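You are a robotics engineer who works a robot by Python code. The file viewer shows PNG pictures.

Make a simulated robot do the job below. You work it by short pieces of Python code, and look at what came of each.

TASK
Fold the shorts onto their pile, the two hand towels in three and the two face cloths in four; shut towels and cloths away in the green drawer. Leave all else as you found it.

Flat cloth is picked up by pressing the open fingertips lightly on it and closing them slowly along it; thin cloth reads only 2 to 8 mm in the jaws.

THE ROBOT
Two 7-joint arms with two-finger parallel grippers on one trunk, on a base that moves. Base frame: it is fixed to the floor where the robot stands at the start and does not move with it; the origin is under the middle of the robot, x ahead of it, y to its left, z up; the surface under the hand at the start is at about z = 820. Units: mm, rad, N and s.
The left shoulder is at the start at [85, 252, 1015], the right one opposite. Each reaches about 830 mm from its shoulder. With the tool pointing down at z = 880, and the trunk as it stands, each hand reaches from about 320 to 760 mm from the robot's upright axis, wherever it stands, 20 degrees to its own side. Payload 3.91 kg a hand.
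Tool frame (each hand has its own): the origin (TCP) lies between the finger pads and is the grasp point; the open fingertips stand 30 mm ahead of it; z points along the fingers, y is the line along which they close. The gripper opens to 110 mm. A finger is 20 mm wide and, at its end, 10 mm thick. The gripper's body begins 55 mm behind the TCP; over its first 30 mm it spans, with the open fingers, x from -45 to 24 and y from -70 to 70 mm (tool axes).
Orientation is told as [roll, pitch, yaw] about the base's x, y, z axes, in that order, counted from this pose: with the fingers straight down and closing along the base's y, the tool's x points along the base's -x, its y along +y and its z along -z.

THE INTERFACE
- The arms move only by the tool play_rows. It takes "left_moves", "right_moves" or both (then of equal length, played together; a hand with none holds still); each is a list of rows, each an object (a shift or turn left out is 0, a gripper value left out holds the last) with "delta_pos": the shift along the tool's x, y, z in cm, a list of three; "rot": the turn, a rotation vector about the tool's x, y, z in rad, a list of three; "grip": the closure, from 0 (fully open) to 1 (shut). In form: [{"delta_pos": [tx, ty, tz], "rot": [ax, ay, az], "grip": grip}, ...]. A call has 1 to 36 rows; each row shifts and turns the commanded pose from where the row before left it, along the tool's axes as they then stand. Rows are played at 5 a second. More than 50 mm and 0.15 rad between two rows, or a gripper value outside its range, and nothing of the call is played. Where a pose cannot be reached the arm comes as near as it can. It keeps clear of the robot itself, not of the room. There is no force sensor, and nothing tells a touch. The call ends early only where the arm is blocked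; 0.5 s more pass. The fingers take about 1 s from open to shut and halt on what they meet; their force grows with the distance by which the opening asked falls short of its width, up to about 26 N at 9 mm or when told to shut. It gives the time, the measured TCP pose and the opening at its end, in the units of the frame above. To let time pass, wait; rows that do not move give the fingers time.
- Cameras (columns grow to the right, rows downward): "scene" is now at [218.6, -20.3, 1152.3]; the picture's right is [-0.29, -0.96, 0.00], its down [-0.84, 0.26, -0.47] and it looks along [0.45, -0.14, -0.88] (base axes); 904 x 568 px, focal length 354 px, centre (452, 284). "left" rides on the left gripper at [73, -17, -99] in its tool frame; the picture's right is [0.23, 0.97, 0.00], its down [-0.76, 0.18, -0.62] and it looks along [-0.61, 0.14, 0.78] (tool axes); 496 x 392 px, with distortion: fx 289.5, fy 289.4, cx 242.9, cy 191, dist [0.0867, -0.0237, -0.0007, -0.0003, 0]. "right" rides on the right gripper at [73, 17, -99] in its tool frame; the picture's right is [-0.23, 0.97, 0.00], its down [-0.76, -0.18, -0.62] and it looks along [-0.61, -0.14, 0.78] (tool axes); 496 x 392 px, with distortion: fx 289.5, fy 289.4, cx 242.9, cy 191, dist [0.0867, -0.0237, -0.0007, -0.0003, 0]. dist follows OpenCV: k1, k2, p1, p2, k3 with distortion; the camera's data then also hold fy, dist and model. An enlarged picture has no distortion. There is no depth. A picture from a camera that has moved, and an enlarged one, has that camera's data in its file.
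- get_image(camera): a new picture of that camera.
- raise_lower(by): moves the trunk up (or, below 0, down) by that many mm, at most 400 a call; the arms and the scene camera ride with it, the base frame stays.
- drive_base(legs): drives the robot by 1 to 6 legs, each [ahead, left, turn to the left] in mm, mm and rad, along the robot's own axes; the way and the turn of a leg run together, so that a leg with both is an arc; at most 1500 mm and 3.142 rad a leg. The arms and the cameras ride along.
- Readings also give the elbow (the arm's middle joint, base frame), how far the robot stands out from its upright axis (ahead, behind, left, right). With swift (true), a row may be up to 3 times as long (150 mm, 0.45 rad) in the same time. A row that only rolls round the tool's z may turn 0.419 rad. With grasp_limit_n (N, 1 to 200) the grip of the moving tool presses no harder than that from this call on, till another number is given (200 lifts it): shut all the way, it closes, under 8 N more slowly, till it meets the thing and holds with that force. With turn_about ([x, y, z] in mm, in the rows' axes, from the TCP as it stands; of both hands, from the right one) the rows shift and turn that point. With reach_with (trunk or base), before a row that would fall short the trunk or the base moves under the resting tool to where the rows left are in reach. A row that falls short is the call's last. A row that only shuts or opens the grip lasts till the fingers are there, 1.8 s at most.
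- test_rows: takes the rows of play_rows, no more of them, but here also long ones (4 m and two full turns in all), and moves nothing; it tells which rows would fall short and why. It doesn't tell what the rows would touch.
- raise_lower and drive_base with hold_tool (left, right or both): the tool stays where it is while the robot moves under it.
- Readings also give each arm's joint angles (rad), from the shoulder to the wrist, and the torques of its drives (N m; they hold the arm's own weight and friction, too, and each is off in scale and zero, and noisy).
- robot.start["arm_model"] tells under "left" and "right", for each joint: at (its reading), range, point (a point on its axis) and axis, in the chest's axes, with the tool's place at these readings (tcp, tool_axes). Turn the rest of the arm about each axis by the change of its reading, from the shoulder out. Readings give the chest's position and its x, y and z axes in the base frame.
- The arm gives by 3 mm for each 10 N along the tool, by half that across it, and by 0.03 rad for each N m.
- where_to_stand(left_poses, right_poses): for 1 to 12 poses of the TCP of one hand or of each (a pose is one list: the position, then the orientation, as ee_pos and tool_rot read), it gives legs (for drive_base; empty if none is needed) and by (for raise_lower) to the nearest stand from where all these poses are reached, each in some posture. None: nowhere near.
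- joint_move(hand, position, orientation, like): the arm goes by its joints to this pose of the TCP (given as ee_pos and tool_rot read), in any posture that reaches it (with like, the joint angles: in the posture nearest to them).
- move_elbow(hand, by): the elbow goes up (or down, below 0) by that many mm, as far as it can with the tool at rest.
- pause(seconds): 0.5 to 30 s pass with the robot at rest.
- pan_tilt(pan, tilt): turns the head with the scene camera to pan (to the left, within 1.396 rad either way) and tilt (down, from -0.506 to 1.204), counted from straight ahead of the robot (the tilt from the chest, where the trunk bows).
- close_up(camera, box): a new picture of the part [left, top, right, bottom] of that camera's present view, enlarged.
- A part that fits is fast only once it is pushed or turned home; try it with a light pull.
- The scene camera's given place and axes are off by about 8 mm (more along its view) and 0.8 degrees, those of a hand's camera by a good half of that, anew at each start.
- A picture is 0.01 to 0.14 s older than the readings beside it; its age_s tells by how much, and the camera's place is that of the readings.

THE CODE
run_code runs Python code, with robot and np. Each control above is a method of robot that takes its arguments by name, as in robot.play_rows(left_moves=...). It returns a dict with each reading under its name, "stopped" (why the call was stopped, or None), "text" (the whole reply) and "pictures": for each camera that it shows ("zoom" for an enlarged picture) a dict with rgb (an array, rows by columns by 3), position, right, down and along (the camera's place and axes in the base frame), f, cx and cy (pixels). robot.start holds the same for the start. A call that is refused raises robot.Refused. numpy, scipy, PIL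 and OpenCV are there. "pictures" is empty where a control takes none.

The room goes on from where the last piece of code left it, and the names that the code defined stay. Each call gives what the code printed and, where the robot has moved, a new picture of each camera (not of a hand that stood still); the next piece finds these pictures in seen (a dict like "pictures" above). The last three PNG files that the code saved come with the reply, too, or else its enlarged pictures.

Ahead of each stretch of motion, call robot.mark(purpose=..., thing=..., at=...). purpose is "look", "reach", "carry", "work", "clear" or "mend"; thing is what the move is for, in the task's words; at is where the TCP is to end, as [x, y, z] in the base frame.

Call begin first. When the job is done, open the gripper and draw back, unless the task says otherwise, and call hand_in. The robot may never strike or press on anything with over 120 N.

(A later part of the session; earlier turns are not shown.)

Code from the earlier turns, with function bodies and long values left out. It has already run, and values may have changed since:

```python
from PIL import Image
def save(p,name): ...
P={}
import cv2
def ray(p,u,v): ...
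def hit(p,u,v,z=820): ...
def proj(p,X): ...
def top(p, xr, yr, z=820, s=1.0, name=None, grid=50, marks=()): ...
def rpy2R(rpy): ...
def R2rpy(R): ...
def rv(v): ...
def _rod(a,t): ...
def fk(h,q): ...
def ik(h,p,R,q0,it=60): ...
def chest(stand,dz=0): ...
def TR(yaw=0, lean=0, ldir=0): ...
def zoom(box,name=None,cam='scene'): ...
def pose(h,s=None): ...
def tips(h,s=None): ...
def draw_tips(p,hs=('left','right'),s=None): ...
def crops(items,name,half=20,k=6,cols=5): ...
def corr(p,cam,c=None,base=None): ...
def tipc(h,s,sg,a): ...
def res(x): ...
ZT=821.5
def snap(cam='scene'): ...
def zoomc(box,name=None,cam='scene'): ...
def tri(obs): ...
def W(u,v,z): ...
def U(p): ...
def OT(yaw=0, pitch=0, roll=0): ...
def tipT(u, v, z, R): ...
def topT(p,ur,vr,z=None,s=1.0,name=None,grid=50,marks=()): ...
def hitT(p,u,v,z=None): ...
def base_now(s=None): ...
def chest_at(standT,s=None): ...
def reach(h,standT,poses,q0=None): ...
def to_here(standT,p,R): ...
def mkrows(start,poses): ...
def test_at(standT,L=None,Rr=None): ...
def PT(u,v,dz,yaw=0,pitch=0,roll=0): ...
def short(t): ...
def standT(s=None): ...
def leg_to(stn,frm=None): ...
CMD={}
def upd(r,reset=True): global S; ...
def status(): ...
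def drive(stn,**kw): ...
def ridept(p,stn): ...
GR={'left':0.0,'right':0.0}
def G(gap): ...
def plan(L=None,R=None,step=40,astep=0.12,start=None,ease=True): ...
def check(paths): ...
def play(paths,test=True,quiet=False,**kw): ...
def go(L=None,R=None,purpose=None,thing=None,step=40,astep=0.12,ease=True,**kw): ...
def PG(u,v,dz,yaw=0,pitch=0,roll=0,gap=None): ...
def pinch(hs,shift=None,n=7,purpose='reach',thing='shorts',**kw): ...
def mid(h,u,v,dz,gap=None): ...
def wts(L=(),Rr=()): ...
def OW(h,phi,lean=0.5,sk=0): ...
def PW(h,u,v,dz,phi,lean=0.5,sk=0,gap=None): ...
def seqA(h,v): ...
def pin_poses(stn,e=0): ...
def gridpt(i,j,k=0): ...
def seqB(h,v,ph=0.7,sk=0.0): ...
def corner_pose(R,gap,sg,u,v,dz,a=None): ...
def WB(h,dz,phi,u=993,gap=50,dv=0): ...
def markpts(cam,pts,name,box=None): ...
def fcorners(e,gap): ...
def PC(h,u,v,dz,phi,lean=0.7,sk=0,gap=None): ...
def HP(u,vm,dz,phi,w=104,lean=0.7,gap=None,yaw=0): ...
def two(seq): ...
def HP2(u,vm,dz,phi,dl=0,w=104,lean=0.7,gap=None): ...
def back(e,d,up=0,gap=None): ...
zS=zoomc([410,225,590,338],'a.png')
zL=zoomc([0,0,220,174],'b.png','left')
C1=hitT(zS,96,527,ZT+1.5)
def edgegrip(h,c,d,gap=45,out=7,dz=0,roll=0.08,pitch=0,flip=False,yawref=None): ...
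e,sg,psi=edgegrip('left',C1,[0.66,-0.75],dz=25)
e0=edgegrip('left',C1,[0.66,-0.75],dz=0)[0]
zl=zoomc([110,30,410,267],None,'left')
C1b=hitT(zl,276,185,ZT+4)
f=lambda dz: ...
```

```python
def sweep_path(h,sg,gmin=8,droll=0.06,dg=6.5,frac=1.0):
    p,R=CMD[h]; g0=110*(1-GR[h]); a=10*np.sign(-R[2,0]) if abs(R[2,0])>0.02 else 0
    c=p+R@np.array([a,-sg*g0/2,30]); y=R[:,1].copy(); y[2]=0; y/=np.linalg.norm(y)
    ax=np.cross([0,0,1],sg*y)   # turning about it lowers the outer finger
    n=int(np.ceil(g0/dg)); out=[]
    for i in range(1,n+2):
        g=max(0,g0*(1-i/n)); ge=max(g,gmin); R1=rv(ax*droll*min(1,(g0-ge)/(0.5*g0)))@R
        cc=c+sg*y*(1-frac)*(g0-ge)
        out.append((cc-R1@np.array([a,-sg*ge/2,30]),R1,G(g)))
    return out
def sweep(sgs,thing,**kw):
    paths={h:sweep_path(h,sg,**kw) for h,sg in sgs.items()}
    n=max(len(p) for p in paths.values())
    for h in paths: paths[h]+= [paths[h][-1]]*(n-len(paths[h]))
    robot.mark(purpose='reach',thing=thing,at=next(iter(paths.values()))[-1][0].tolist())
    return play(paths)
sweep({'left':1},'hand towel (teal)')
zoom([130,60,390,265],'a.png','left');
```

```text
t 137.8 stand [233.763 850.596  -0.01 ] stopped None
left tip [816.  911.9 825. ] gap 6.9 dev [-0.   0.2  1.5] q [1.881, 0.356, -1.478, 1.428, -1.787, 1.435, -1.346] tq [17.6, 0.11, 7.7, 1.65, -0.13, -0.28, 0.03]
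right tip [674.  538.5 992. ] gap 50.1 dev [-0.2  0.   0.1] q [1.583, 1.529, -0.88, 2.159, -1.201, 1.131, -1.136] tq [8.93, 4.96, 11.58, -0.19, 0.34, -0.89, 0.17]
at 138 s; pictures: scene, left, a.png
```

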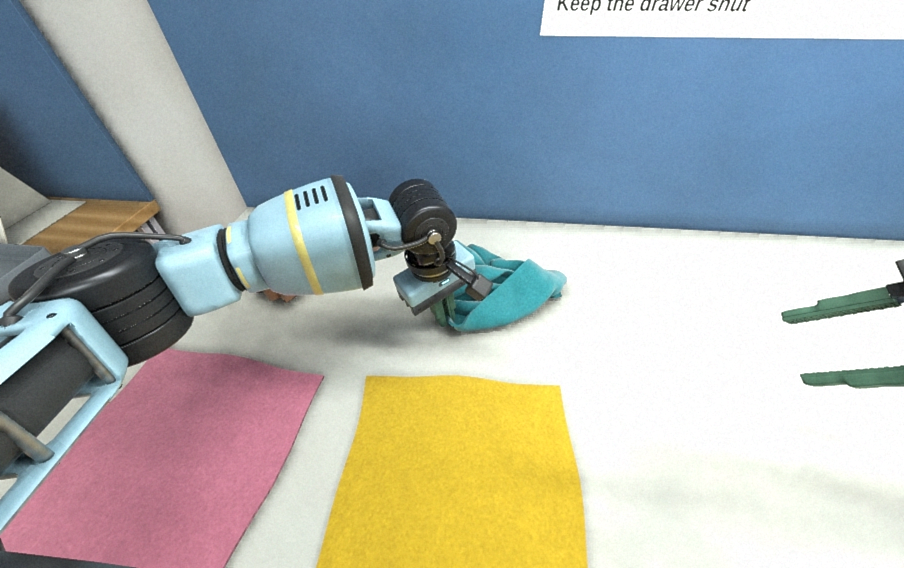

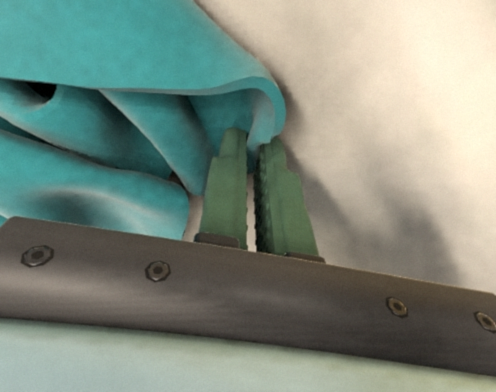

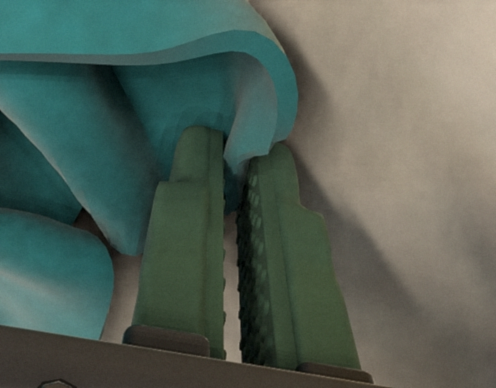

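```python
def PX(u,v,dz,R,gap=None): return (W(u,v,ZT+dz)-R@np.array([0,0,30]),R,None if gap is None else G(gap))
L=[PX(825,895,70,OT(0.75,0,-0.1)),PX(840,860,330,OT(1.2,-0.35,-0.2)),PC('left',770,880,620,0.55,0.75)]
go(L=L,purpose='carry',thing='hand towel (teal)',step=[22,38,38])
```

```text
t 142.6 stand [233.763 850.596  -0.01 ] stopped None
left tip [ 769.1  880.4 1441.8] gap 4.2 dev [-1.   0.3  0.3] q [2.724, 0.208, -0.915, 0.852, -1.374, 1.655, -0.806] tq [15.16, 1.82, 4.63, 0.57, -0.03, -1.06, -0.04]
right tip [674.3 538.4 991.9] gap 50.1 dev [ 0.1 -0.   0. ] q [1.583, 1.529, -0.88, 2.159, -1.201, 1.131, -1.136] tq [9.0, 5.41, 11.72, -0.4, 0.36, -0.94, 0.22]
at 143 s; pictures: scene, left
```

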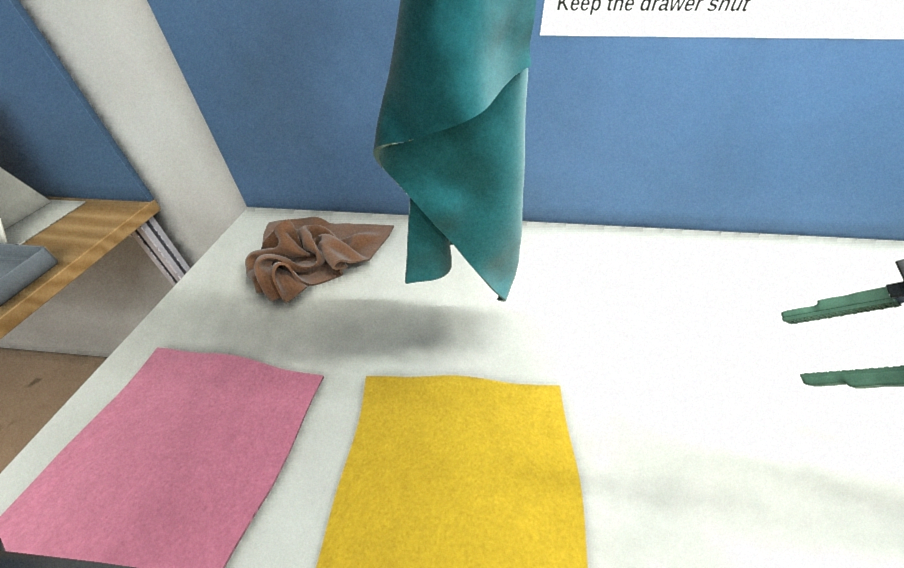

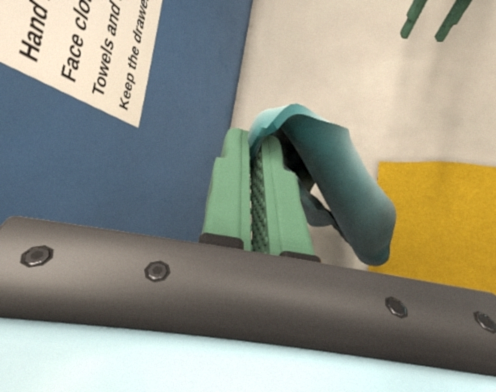

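```python
P['brown0']=zoomc([230,195,410,308],'a.png'); P['T1']=snap()
zoom([190,80,350,206],'b.png','left')
robot.mark(purpose="look", thing="hand towel (teal)", at=CMD['left'][0].tolist())
r=robot.pan_tilt(pan=0.0,tilt=0.3); upd(r,False); status()
```

```text
t 149.6 stand [233.763 850.596  -0.01 ] stopped None
left tip [ 769.1  880.4 1441.7] gap 4.2 dev [-1.   0.3  0.2] q [2.724, 0.208, -0.915, 0.852, -1.374, 1.655, -0.806] tq [15.26, 0.93, 3.94, 0.59, -0.05, -1.07, -0.03]
right tip [674.3 538.4 991.9] gap 50.1 dev [ 0.1 -0.   0. ] q [1.583, 1.529, -0.88, 2.159, -1.201, 1.131, -1.136] tq [9.08, 4.93, 11.59, -0.46, 0.31, -0.83, 0.14]
at 150 s; pictures: scene, a.png, b.png
```

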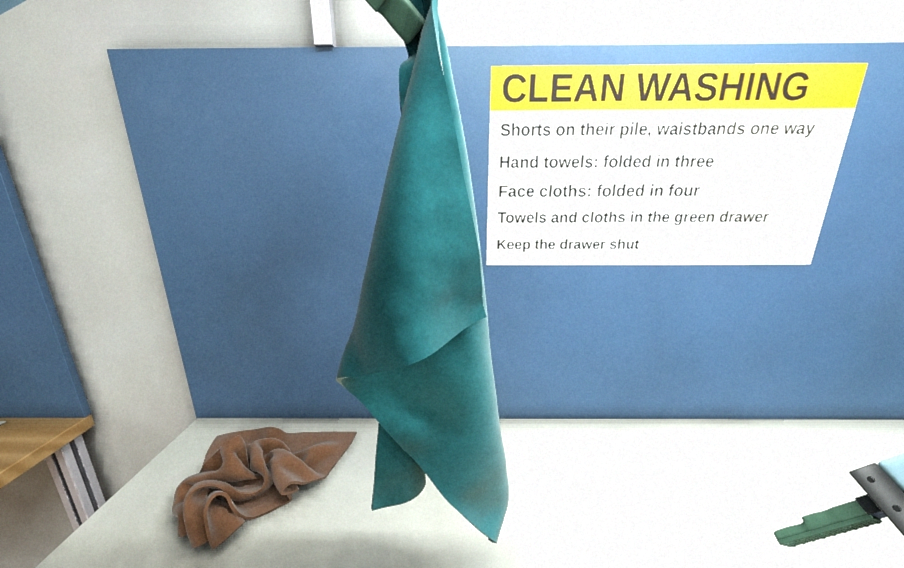

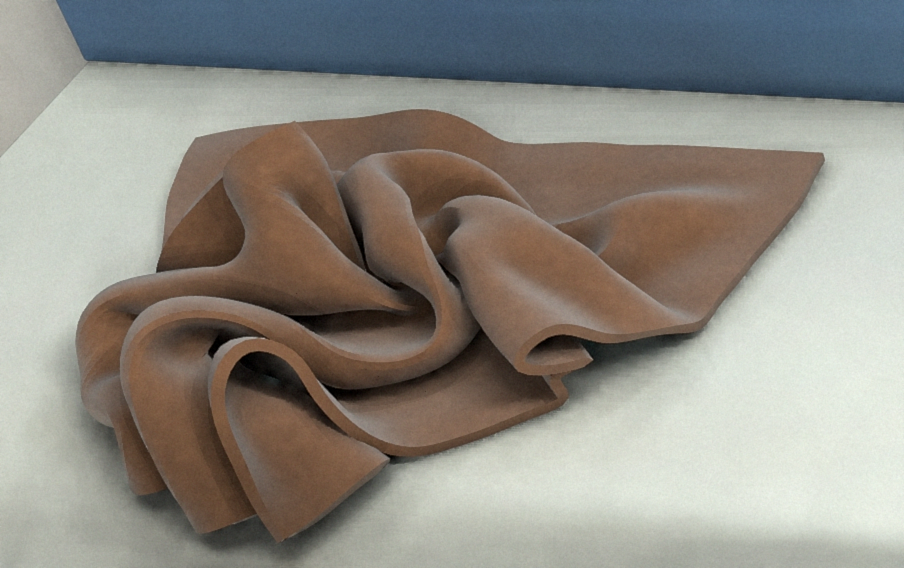

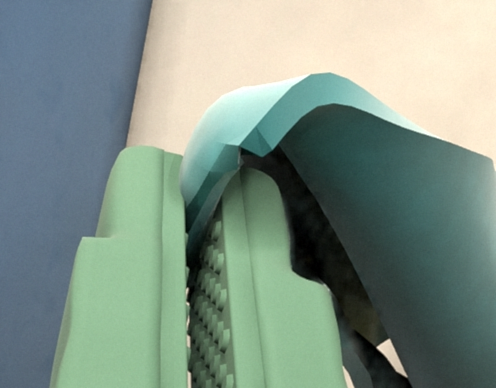

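```python
pS=snap(); zS=zoomc([320,180,600,420],'a.png'); zL=zoomc([240,90,440,280],'b.png','left'); zS2=zoomc([340,0,560,140],'c.png')
tipL=CMD['left'][0]+CMD['left'][1][:,2]*30
o,d=ray(pS,486,317)
for t in range(200,400,20):
    q=o+d*t; print(t,np.round(U(q)),round(np.linalg.norm(q-tipL)))
o,d=ray(pS,495,542)
for t in range(450,600,30):
    q=o+d*t; print(t,np.round(U(q)),round(np.linalg.norm(q-tipL)))
```

```text
200 [ 634.  830. 1254.] 237
220 [ 652.  828. 1247.] 233
240 [ 671.  826. 1239.] 231
260 [ 689.  825. 1232.] 231
280 [ 708.  823. 1225.] 233
300 [ 726.  821. 1217.] 236
320 [ 745.  820. 1210.] 241
340 [ 763.  818. 1203.] 247
360 [ 782.  816. 1195.] 255
380 [ 800.  815. 1188.] 264
450 [722. 807. 973.] 477
480 [740. 804. 949.] 499
510 [758. 801. 925.] 522
540 [776. 799. 902.] 546
570 [795. 796. 878.] 570
at 152 s; pictures: a.png, b.png, c.png
```

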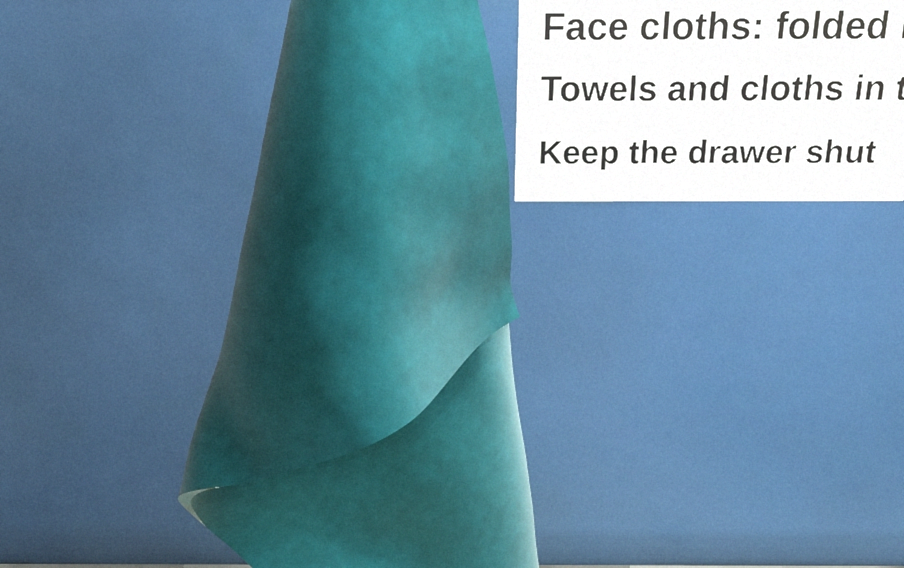

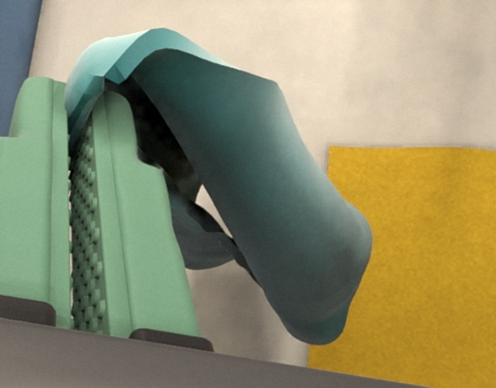

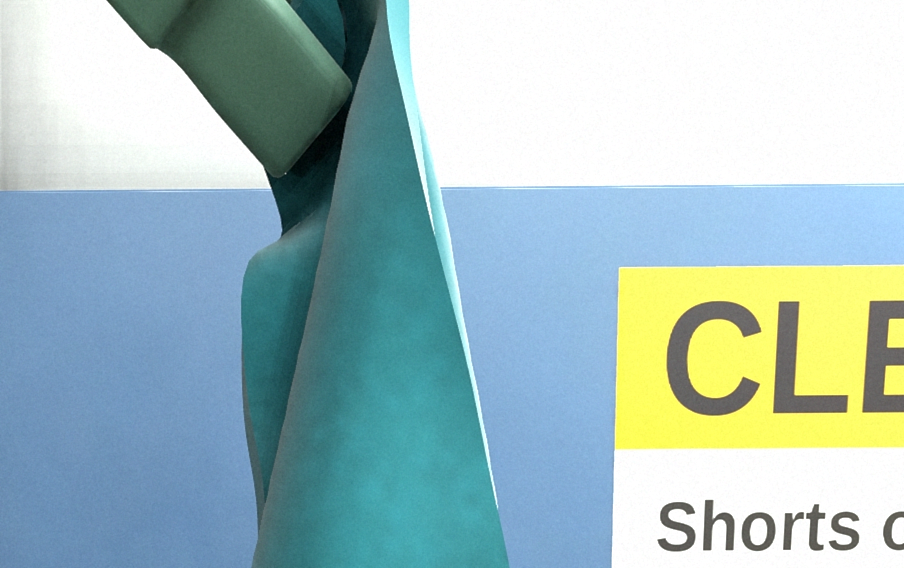

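```python
def tri2(obs):
    X=tri(obs); return np.round(U(X),1),[np.round(np.array(proj(p,X))-[u,v],1) for p,u,v in obs]
print(tri2([(zS,518,317),(zL,276,82)]))
print('left fold',tri2([(zS,178,497),(zL,325,345)]))
print('bulge',tri2([(zS,385,440),(zL,371,235)]))
im=zL['rgb'].copy(); o,d=ray(zS,518,317)
for t in range(260,400,20):
    u,v=proj(zL,o+d*t); cv2.circle(im,(int(u),int(v)),2,(255,0,0),-1); cv2.putText(im,str(int(U(o+d*t)[0])),(int(u),int(v)-6),cv2.FONT_HERSHEY_SIMPLEX,0.35,(255,0,0))
Image.fromarray(im).resize((992,776)).save('a.png')
```

```text
(array([ 740.4,  805.6, 1219.2]), [array([ 34.9, -11.9]), array([-1.6, 24.2])])
left fold (array([ 696.3,  936.4, 1166.4]), [array([-0.9,  0. ]), array([ 0.2, -0.4])])
bulge (array([ 681.8,  867.2, 1195.9]), [array([-8.8,  1.3]), array([ 0.3, -4.8])])
at 152 s; pictures: a.png
```

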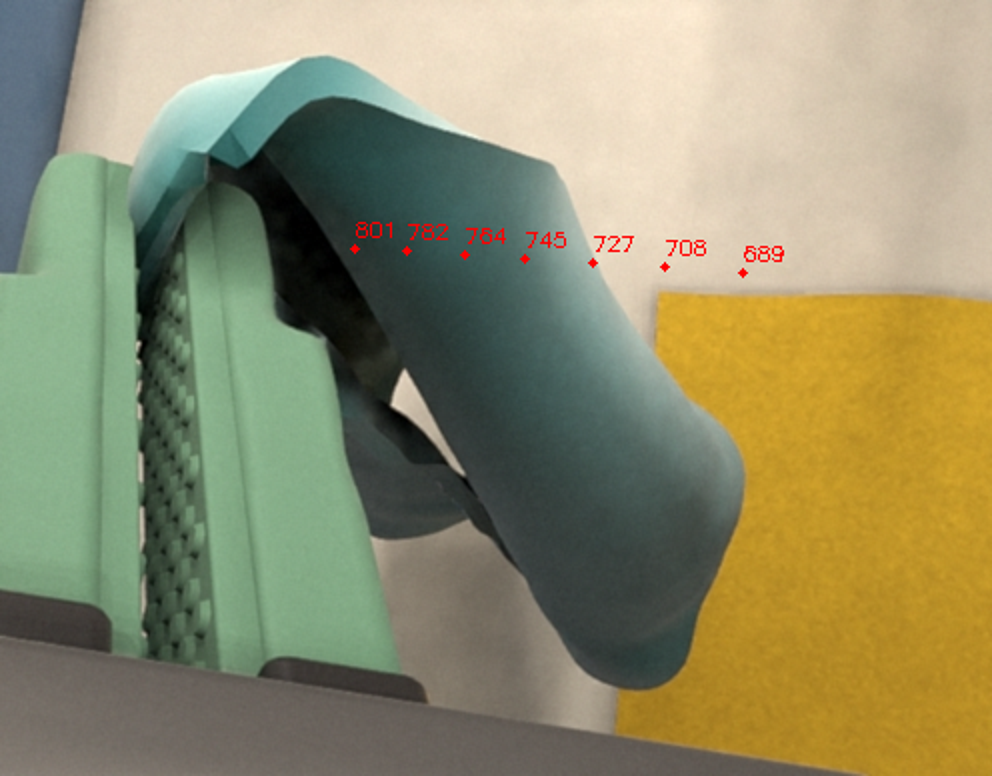

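```python
Rr=[PC('right',700,640,290,0.15,1.3,0,50),PC('right',728,745,378,0,1.8,0,50)]
go(R=Rr,purpose='reach',thing='hand towel (teal)',step=40)
pS=snap();pR=snap('right');zS=zoomc([400,230,600,400],'a.png'); zR=zoomc([100,0,420,253],'b.png','right')
```

```text
t 155.3 stand [233.663 850.602  -0.01 ] stopped None
left tip [ 769.2  880.5 1441.4] gap 4.2 dev [-0.9  0.4 -0.1] q [2.724, 0.209, -0.913, 0.852, -1.374, 1.655, -0.806] tq [15.59, 1.77, 4.7, 1.02, -0.18, -1.16, 0.01]
right tip [ 727.6  745.  1199.8] gap 50.1 dev [-0.2  0.   0.2] q [1.555, 0.866, -0.731, 1.85, -0.394, 0.784, -1.117] tq [16.3, 2.98, 11.8, 3.24, 0.59, -0.85, 0.1]
at 156 s; pictures: scene, right, a.png, b.png
```

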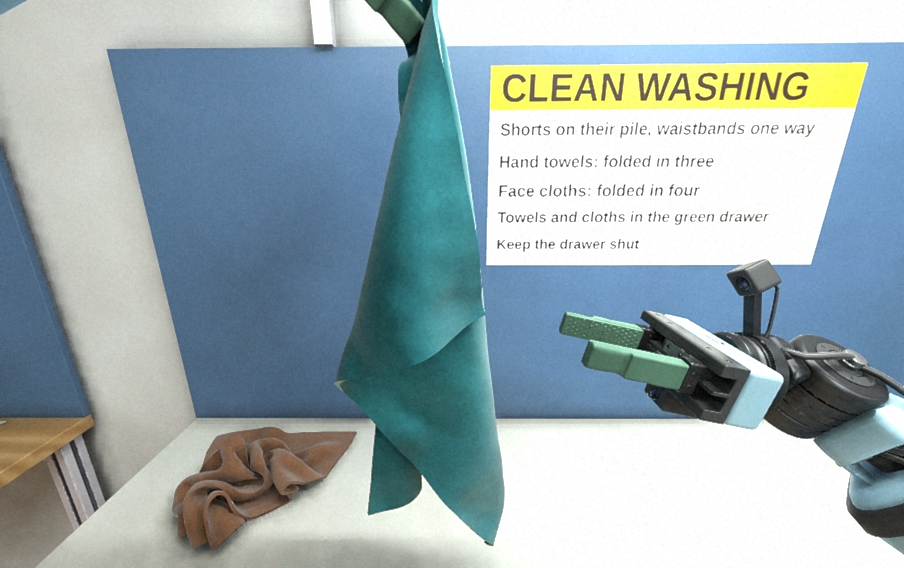

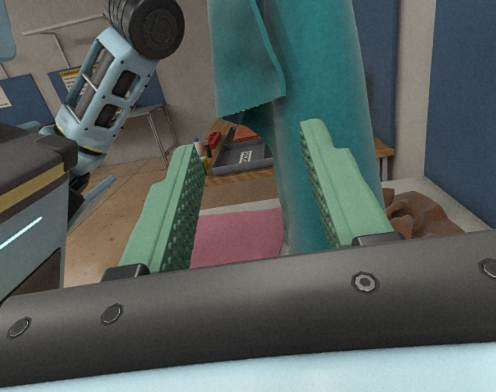

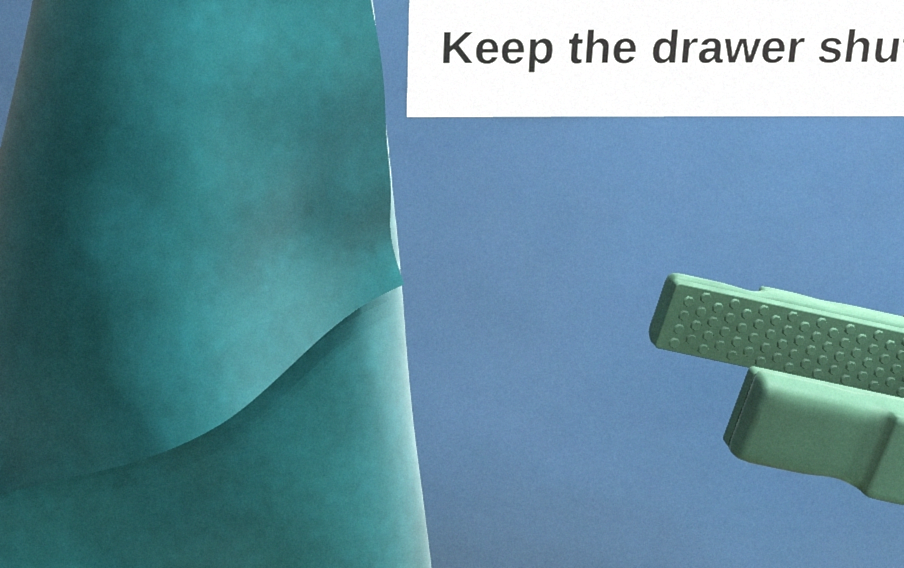

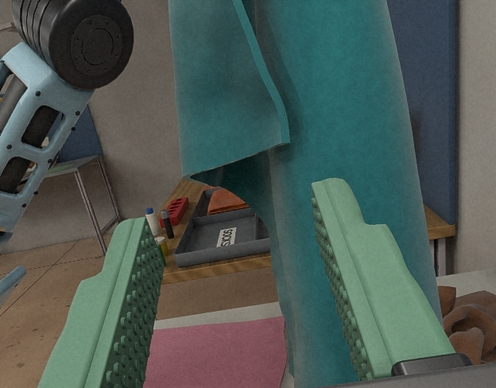

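```python
zS=zoomc([420,170,560,350],'a.png'); zR=zoomc([200,0,380,142],'b.png','right'); zL=zoomc([240,90,440,280],'c.png','left')
print(zS['age_s'],zR['age_s'])
```

```text
0.041 0.035
at 156 s; pictures: a.png, b.png, c.png
```

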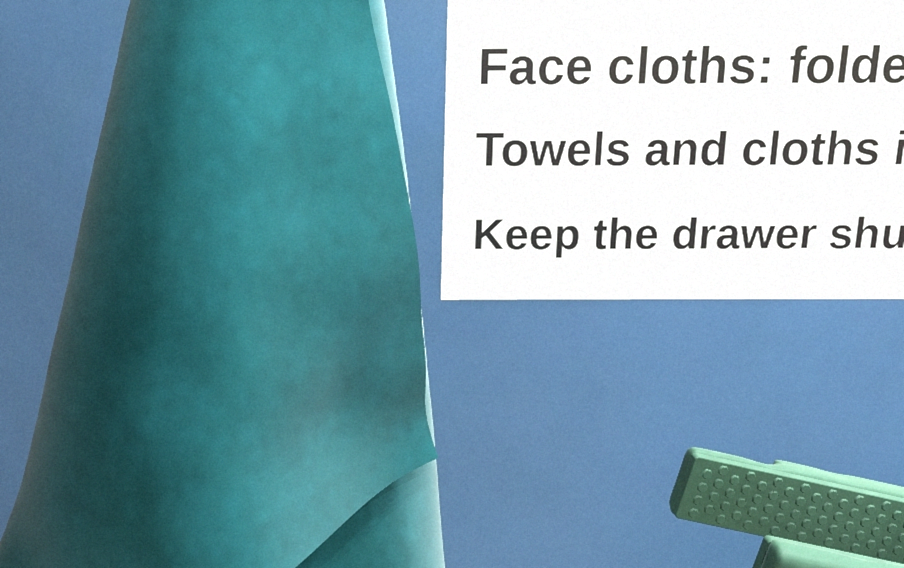

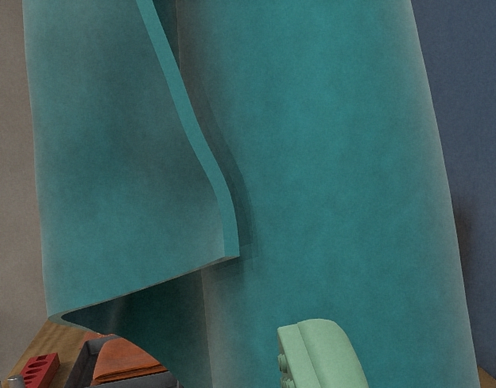

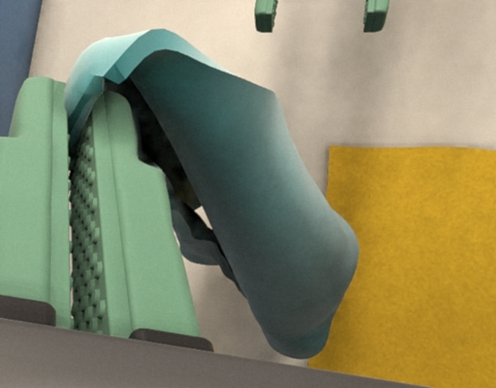

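```python
print(tri2([(zS,435,453),(zR,231,257)]))
def curve_match(pa,pts,pb,poly):
    # for each pixel in pa: point on its ray whose projection is nearest the polyline in pb
    poly=np.array(poly,float); dense=np.vstack([np.linspace(poly[i],poly[i+1],60) for i in range(len(poly)-1)]); out=[]
    for u,v in pts:
        o,d=ray(pa,u,v); ts=np.arange(80,800,0.5); X=o+ts[:,None]*d; uu,vv=proj(pb,X)
        D=np.hypot(uu[:,None]-dense[:,0],vv[:,None]-dense[:,1]).min(1); i=D.argmin(); out.append((np.round(U(X[i]),1),round(D[i],1)))
    return out
for a in curve_match(zR,[(231,257),(225,200),(195,130),(165,60),(145,0)],zS,[(436,458),(427,410),(424,350),(418,260),(408,200),(390,100),(372,0)]): print('edge',a)
for a in curve_match(zS,[(380,492),(340,528),(300,565)],zR,[(224,258),(150,283),(100,300),(55,318)]): print('long edge',a)
# body silhouettes
for px in [(205,300),(200,220),(180,20),(455,260)]:
    o,d=ray(zR,*px); print(px,[np.round(U(o+d*t)).tolist() for t in (200,230,260)])
```

```text
(array([ 750. ,  820.2, 1208.9]), [array([0.6, 6.5]), array([ 1.6, -8.1])])
edge (array([ 749.3,  819.6, 1207.2]), np.float64(8.1))
edge (array([ 750. ,  822.1, 1220.4]), np.float64(0.6))
edge (array([ 745.6,  824.1, 1237.3]), np.float64(0.3))
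edge (array([ 741.4,  825.8, 1253.4]), np.float64(0.9))
edge (array([ 739.2,  826.6, 1266.2]), np.float64(0.9))
long edge (array([ 738.6,  836.6, 1203.6]), np.float64(0.3))
long edge (array([ 722.9,  847.8, 1199.9]), np.float64(0.3))
long edge (array([ 707.7,  857.9, 1196.7]), np.float64(0.4))
(205, 300) [[741.0, 803.0, 1201.0], [741.0, 833.0, 1195.0], [741.0, 862.0, 1190.0]]
(200, 220) [[743.0, 806.0, 1219.0], [743.0, 836.0, 1216.0], [744.0, 866.0, 1213.0]]
(180, 20) [[746.0, 806.0, 1259.0], [746.0, 836.0, 1261.0], [747.0, 866.0, 1264.0]]
(455, 260) [[796.0, 795.0, 1200.0], [804.0, 824.0, 1194.0], [812.0, 852.0, 1188.0]]
at 156 s; pictures: none, as the robot has not moved
```

```python
Z=lambda z:z-ZT
Rr=[PC('right',700,790,Z(1165),0,2.0,0,60),PC('right',698,845,Z(1168),0,2.05,0,60),PC('right',710,858,Z(1177),0,2.05,0,60)]
go(R=Rr,purpose='reach',thing='hand towel (teal)',step=[25,20,10])
zS=zoomc([380,270,620,421],'a.png'); zR=zoomc([120,30,400,251],'b.png','right')
```

```text
t 158.1 stand [233.763 850.596  -0.01 ] stopped None
left tip [ 769.2  880.7 1441.4] gap 4.2 dev [-0.9  0.6 -0.1] q [2.719, 0.211, -0.915, 0.857, -1.374, 1.653, -0.805] tq [15.57, 1.41, 4.47, 0.5, -0.14, -1.16, -0.06]
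right tip [ 709.6  858.2 1176.9] gap 60.3 dev [-0.2  0.1  0. ] q [1.384, 0.545, -0.773, 1.93, -0.415, 0.496, -1.361] tq [17.77, 1.09, 10.62, 4.14, 0.55, -0.34, 0.23]
at 160 s; pictures: scene, right, a.png, b.png
```

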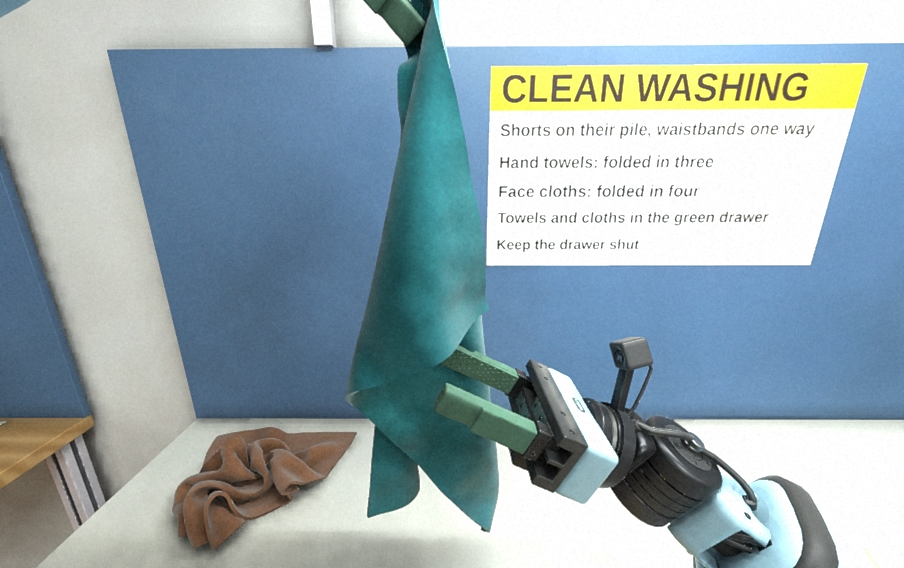

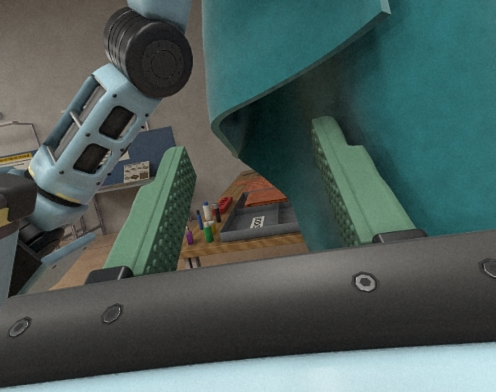

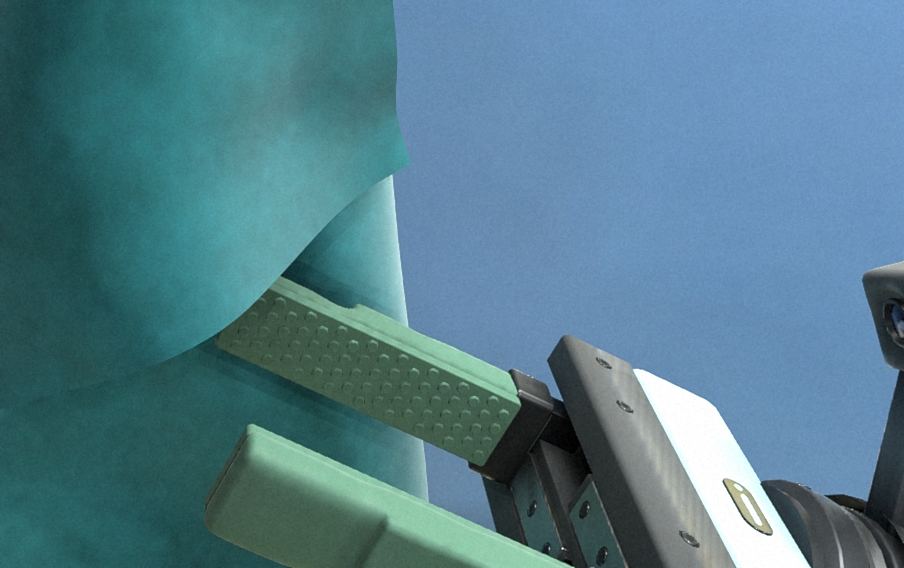

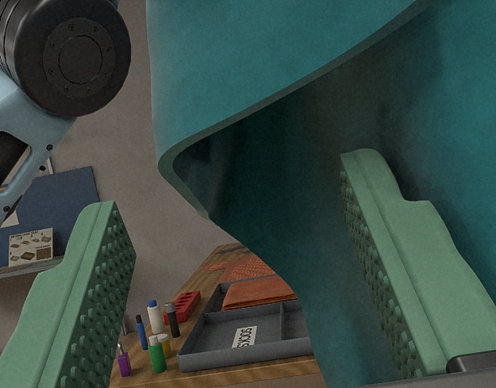

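```python
Rr=[PC('right',711,862,Z(1205),0,2.1,0,60),PC('right',706,854,Z(1228),0,2.05,0,60)]
go(R=Rr,purpose='reach',thing='hand towel (teal)',step=10)
zS=zoomc([380,230,620,381],'a.png'); zR=zoomc([120,30,400,251],'b.png','right')
```

```text
t 161.3 stand [233.763 850.596  -0.01 ] stopped None
left tip [ 769.3  880.7 1441.4] gap 4.2 dev [-0.8  0.6 -0.1] q [2.719, 0.211, -0.915, 0.857, -1.374, 1.653, -0.805] tq [15.6, 1.31, 4.44, 0.07, -0.1, -1.03, -0.01]
right tip [ 706.1  853.4 1228. ] gap 60.3 dev [ 0.2 -0.7  0.1] q [1.511, 0.571, -0.782, 1.953, -0.403, 0.428, -1.251] tq [17.53, 1.2, 10.89, 2.92, 0.39, -0.48, 0.26]
at 163 s; pictures: scene, right, a.png, b.png
```

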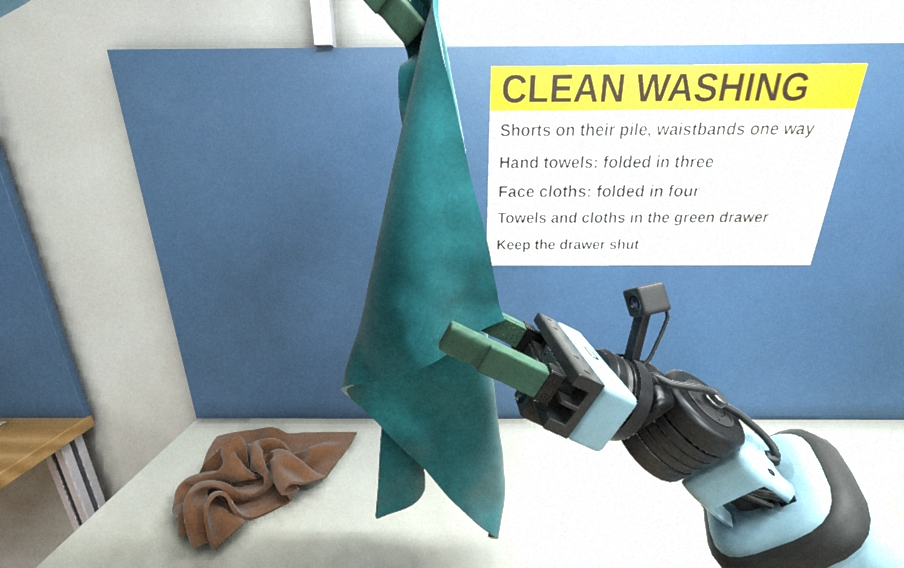

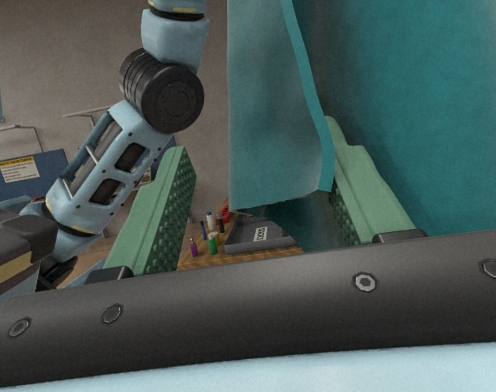

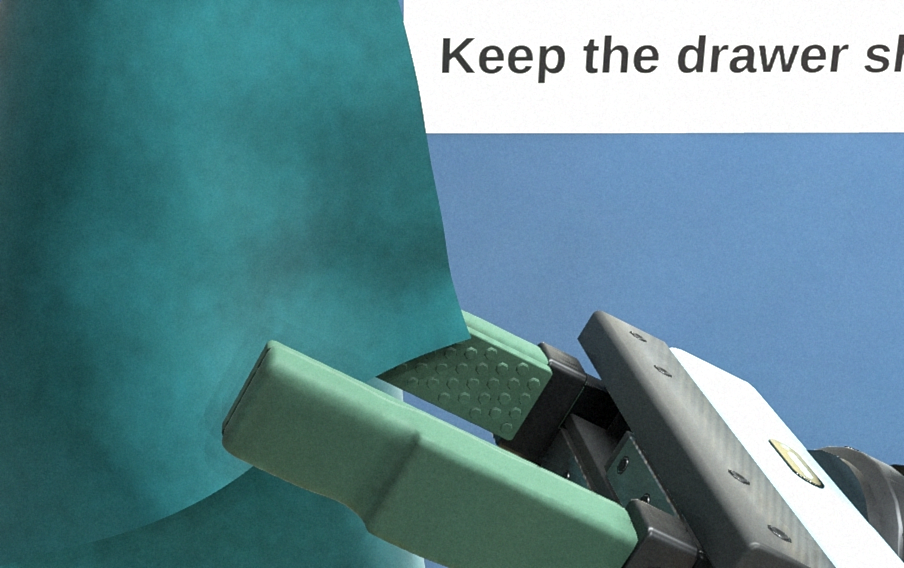

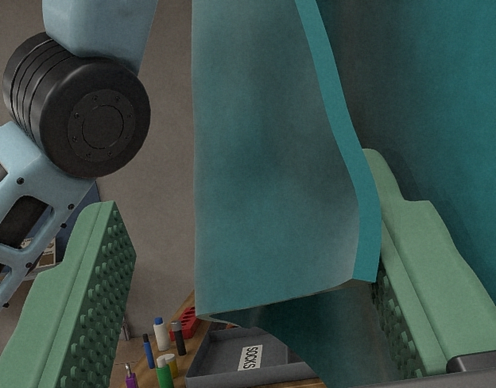

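```python
Rr=[PC('right',712,842,Z(1225),0,2.05,0,30),PC('right',718,834,Z(1222),0,2.05,0,0),PC('right',718,834,Z(1222),0,2.05,0,0)]
go(R=Rr,purpose='reach',thing='hand towel (teal)',step=6,ease=False)
zS=zoomc([380,230,620,381],'a.png'); zR=zoomc([120,30,400,251],'b.png','right')
```

```text
t 163.9 stand [233.763 850.596  -0.01 ] stopped None
left tip [ 769.3  880.7 1441.3] gap 4.2 dev [-0.8  0.6 -0.2] q [2.719, 0.211, -0.915, 0.857, -1.374, 1.653, -0.805] tq [15.74, 1.15, 4.33, 0.43, -0.13, -1.07, -0.03]
right tip [ 718.3  833.8 1221.4] gap 3.9 dev [ 0.3 -0.2 -0.6] q [1.48, 0.592, -0.742, 1.913, -0.387, 0.504, -1.265] tq [17.1, 1.34, 10.52, 3.65, 0.48, -0.54, 0.14]
at 165 s; pictures: scene, right, a.png, b.png
```

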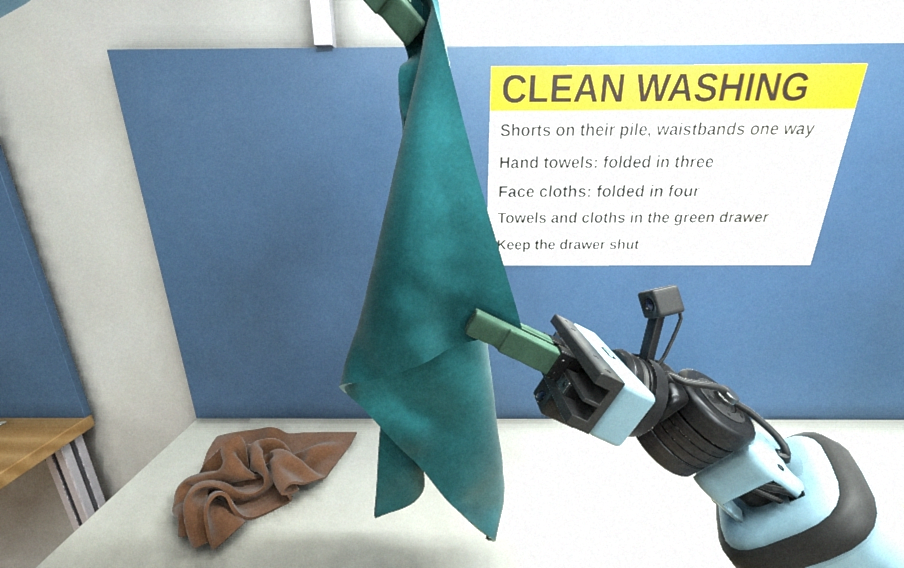

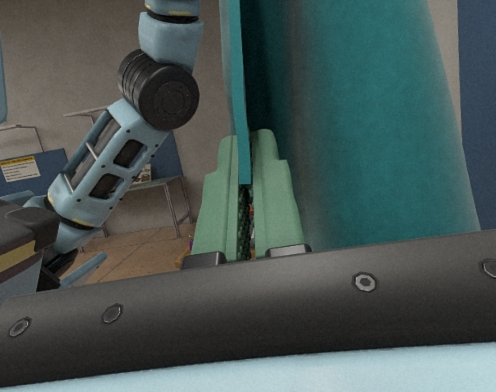

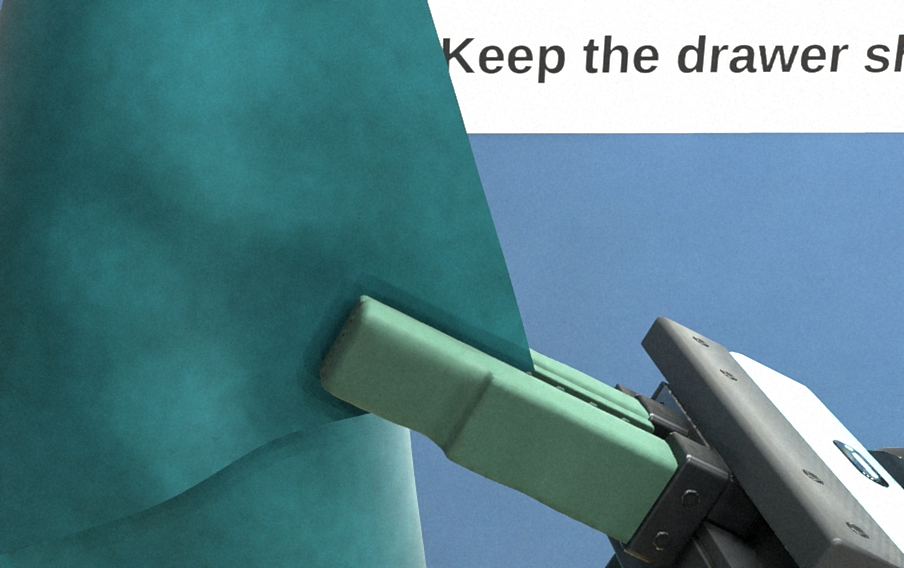

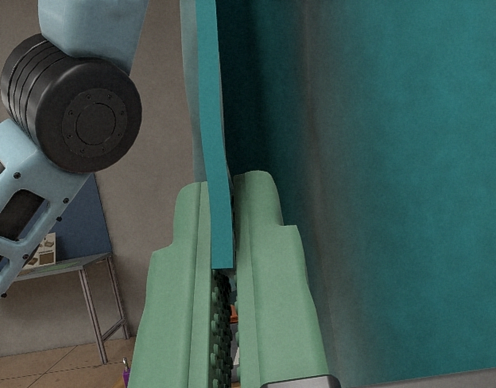

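```python
L=[PC('left',755,885,590,0.45,0.75),PC('left',735,890,555,0.35,0.75),PC('left',720,892,530,0.3,0.72)]
Rr=[PC('right',730,742,420,0.1,1.55),PC('right',728,680,470,0.2,1.1),PC('right',720,662,530,0.3,0.78)]
go(L,Rr,purpose='work',thing='hand towel (teal)',step=30)
pS=snap()
```

```text
t 167.7 stand [233.763 850.596  -0.01 ] stopped None
left tip [ 720.5  893.3 1351.5] gap 4.2 dev [0.5 1.2 0.1] q [2.543, 0.389, -0.913, 1.297, -1.216, 1.681, -0.45] tq [16.21, -0.15, 5.67, -0.77, -0.04, -0.78, 0.02]
right tip [ 720.4  662.  1350.6] gap 3.6 dev [ 0.2  0.1 -0.8] q [2.632, 0.74, -1.119, 1.293, -0.925, 1.684, -0.723] tq [15.26, -3.28, 9.37, -2.12, 0.36, -1.07, 0.09]
at 169 s; pictures: scene, right, left
```

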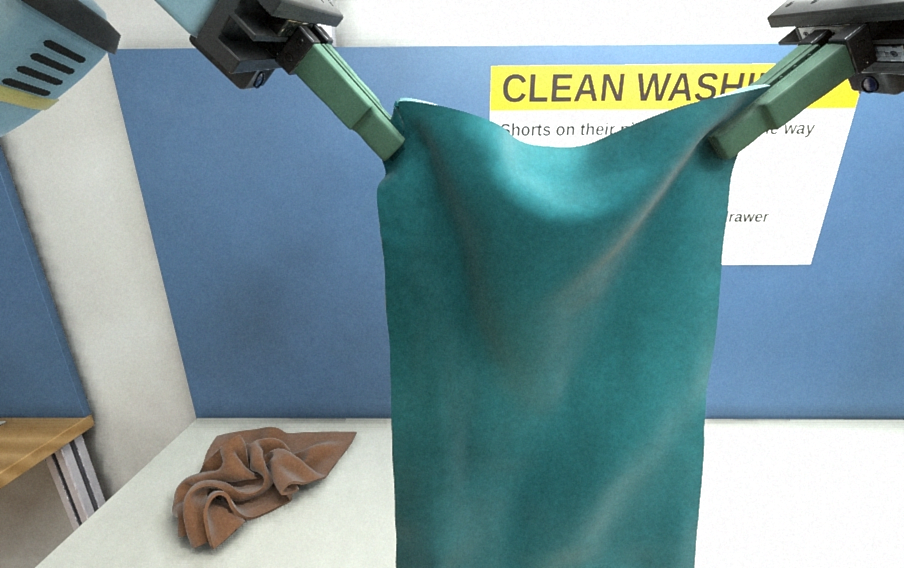

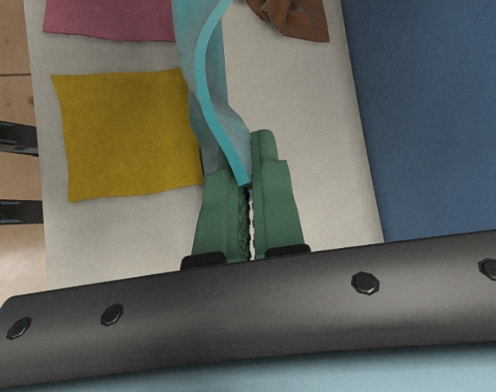

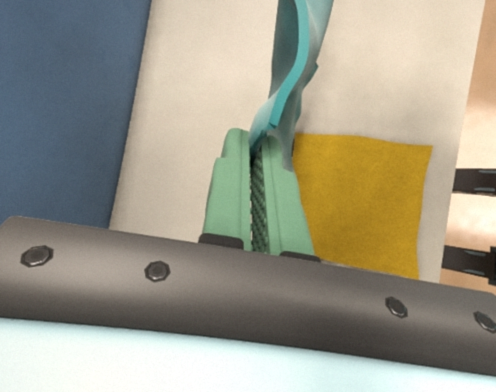

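```python
zoom([340,70,480,200],'a.png');zoom([200,80,340,190],'b.png','left')
def hitU(p,u,v,u0):
    o,d=ray(p,u,v); o=U(o); d=U(d); return o+d*(u0-o[0])/d[0]
print(hitU(pS,398,100,710),hitU(pS,378,190,720),hitU(pS,770,86,705),hitU(pS,392,400,720),hitU(pS,708,400,720),hitU(pS,397,560,720),hitU(pS,696,560,720))
```

```text
[ 710.     885.341 1378.954] [ 720.     904.455 1320.611] [ 705.     644.751 1384.932] [ 720.     903.218 1140.857] [ 720.     625.657 1141.771] [720.    907.793 949.252] [720.    600.104 952.285]
at 171 s; pictures: a.png, b.png
```

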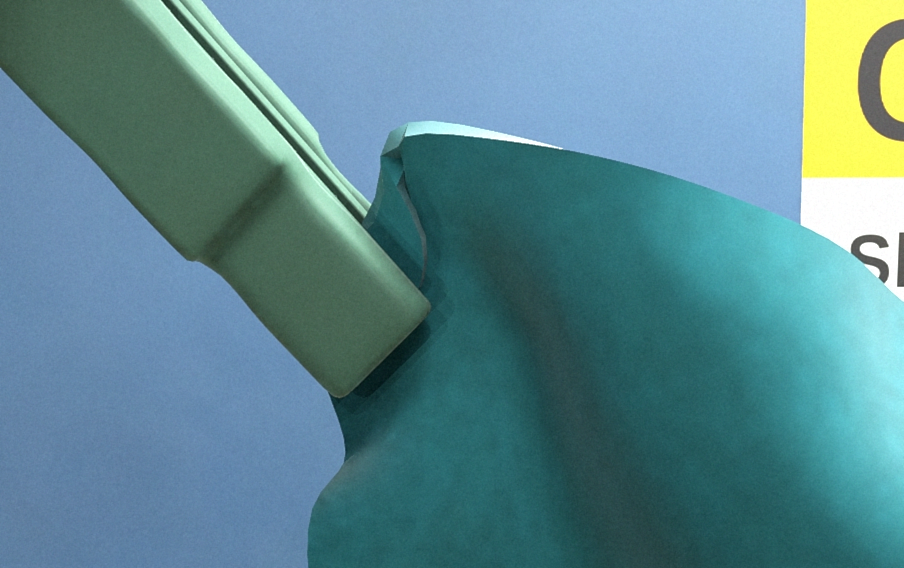

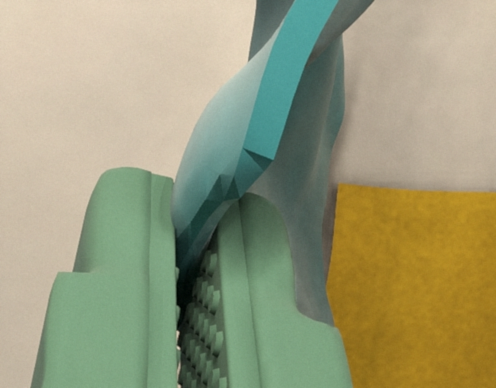

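```python
def lowest(e,h='left',gap=10):
    p,R=e[0],e[1]; s=-1 if h=='left' else 1
    body=min((p+R@np.array([x,y,z]))[2] for x in(-45,24) for y in(-70,70) for z in(-55,-85))
    fing=min((p+R@np.array([x,y,z]))[2] for x in(-10,10) for y,z in((gap/2+8,30),(-gap/2-8,30),(gap/2+16,0),(-gap/2-16,0)))
    cam=(p+R@np.array([73,17*s,-99]))[2]-22; wr=(p+R@np.array([0,0,-190]))[2]-65
    return np.round(np.array([fing,body,cam,wr])-ZT,1)
WW=263
stn=(40,110,0)
def lay_seq(vm,u0,Lh,w=WW):
    return [HP(u0-25,vm,Lh+25,0.0,w,0.75),HP(u0+10,vm,Lh-5,0.05,w,0.75),HP(u0+120,vm,Lh-85,0.3,w,0.75),HP(u0+270,vm,Lh-235,0.5,w,0.75),HP(u0+395,vm,Lh-375,0.55,w,0.7),
            HP(u0+310,vm,100,0.55,w,0.7),HP(u0+245,vm,60,0.55,w,0.65),HP(u0+222,vm,20,0.6,w,0.6)]
sq=lay_seq(110,400,470); print(lowest(sq[-1][0],'left',25))
print(short(test_at(stn,*two([HP(520,110,520,0.3,WW,0.75)]+sq))))
go(*two([HP(720,830,530,0.3,WW,0.75)]),purpose='work',thing='hand towel (teal)',step=18,quiet=True)
robot.mark(purpose="carry", thing="hand towel (teal)", at=ridept(pose('left')[0],stn).tolist())
drive(stn)
r=robot.pan_tilt(pan=0.0,tilt=0.8); upd(r,False)
```

```text
[  3.8  17.4 129.5 104.9]
every row is in reach
t 179.4 stand [ 47.294 118.918   0.006] stopped None
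left tip [ 531.5  239.3 1351.9] gap 4.2 dev [0. 0. 0.] q [2.499, 0.531, -0.852, 1.335, -1.164, 1.737, -0.517] tq [15.01, -0.31, 5.39, -0.33, -0.16, -0.73, 0.02]
right tip [ 534.8  -24.2 1351. ] gap 3.6 dev [0. 0. 0.] q [2.642, 0.672, -1.129, 1.307, -0.951, 1.653, -0.665] tq [15.95, -2.45, 8.66, -2.46, 0.21, -1.0, 0.15]
at 181 s; pictures: scene, right, left
```

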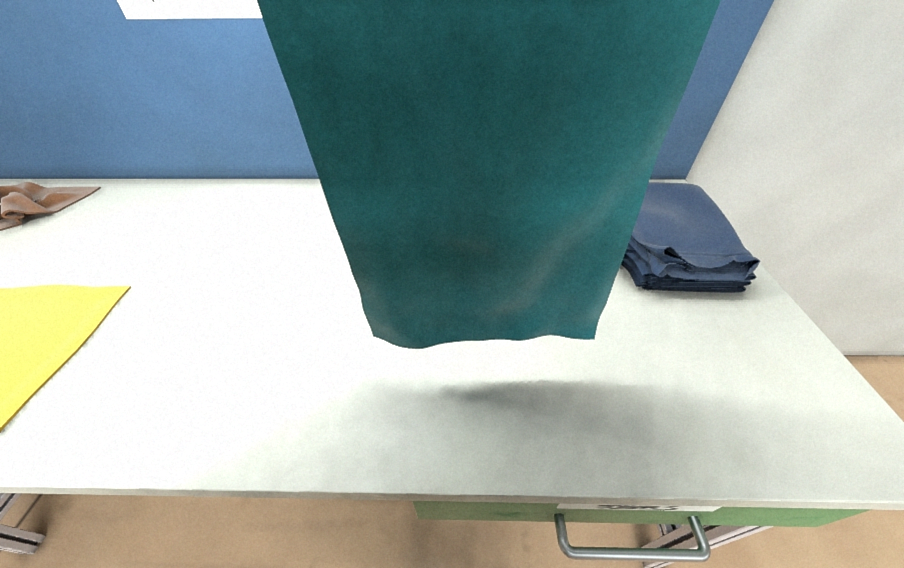

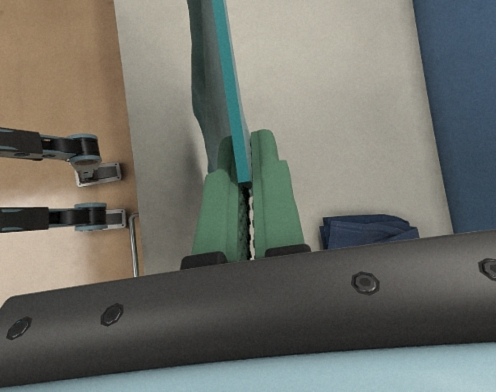

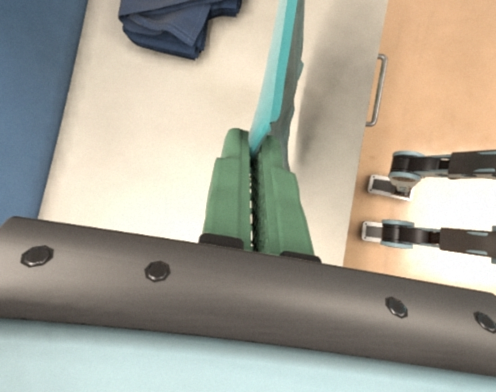

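```python
r=robot.pause(seconds=0.5) if False else None
pS=snap(); status()
for px in[(374,336),(415,348),(480,340),(594,339)]: print(px,hitU(pS,*px,525),hitU(pS,*px,535))
print('drawer front',[np.round(hitU(pS,*px,375)) for px in[(413,501),(420,519),(866,511),(815,527)]])
pL=snap('left');pR=snap('right')
zoom([340,280,640,400],'a.png')
```

```text
t 181.1 stand [ 47.288 118.818   0.006] stopped None
left tip [ 531.7  239.5 1351.8] gap 4.2 dev [ 0.2  0.2 -0.1] q [2.499, 0.531, -0.852, 1.335, -1.164, 1.737, -0.517] tq [15.47, -0.27, 4.98, -0.67, -0.11, -0.88, 0.02]
right tip [ 535.   -23.9 1350.8] gap 3.6 dev [ 0.2  0.3 -0.2] q [2.642, 0.672, -1.129, 1.309, -0.951, 1.651, -0.665] tq [16.41, -2.16, 8.55, -1.98, 0.2, -1.01, 0.24]
(374, 336) [525.    230.099 917.488] [535.    234.084 904.083]
(415, 348) [525.    179.323 891.804] [535.    181.46  877.464]
(480, 340) [525.     93.471 911.038] [535.     92.482 897.398]
(594, 339) [525.    -51.535 915.469] [535.    -57.803 901.99 ]
drawer front [array([375., 178., 771.]), array([375., 176., 676.]), array([ 375., -392.,  764.]), array([ 375., -391.,  676.])]
at 181 s; pictures: a.png
```

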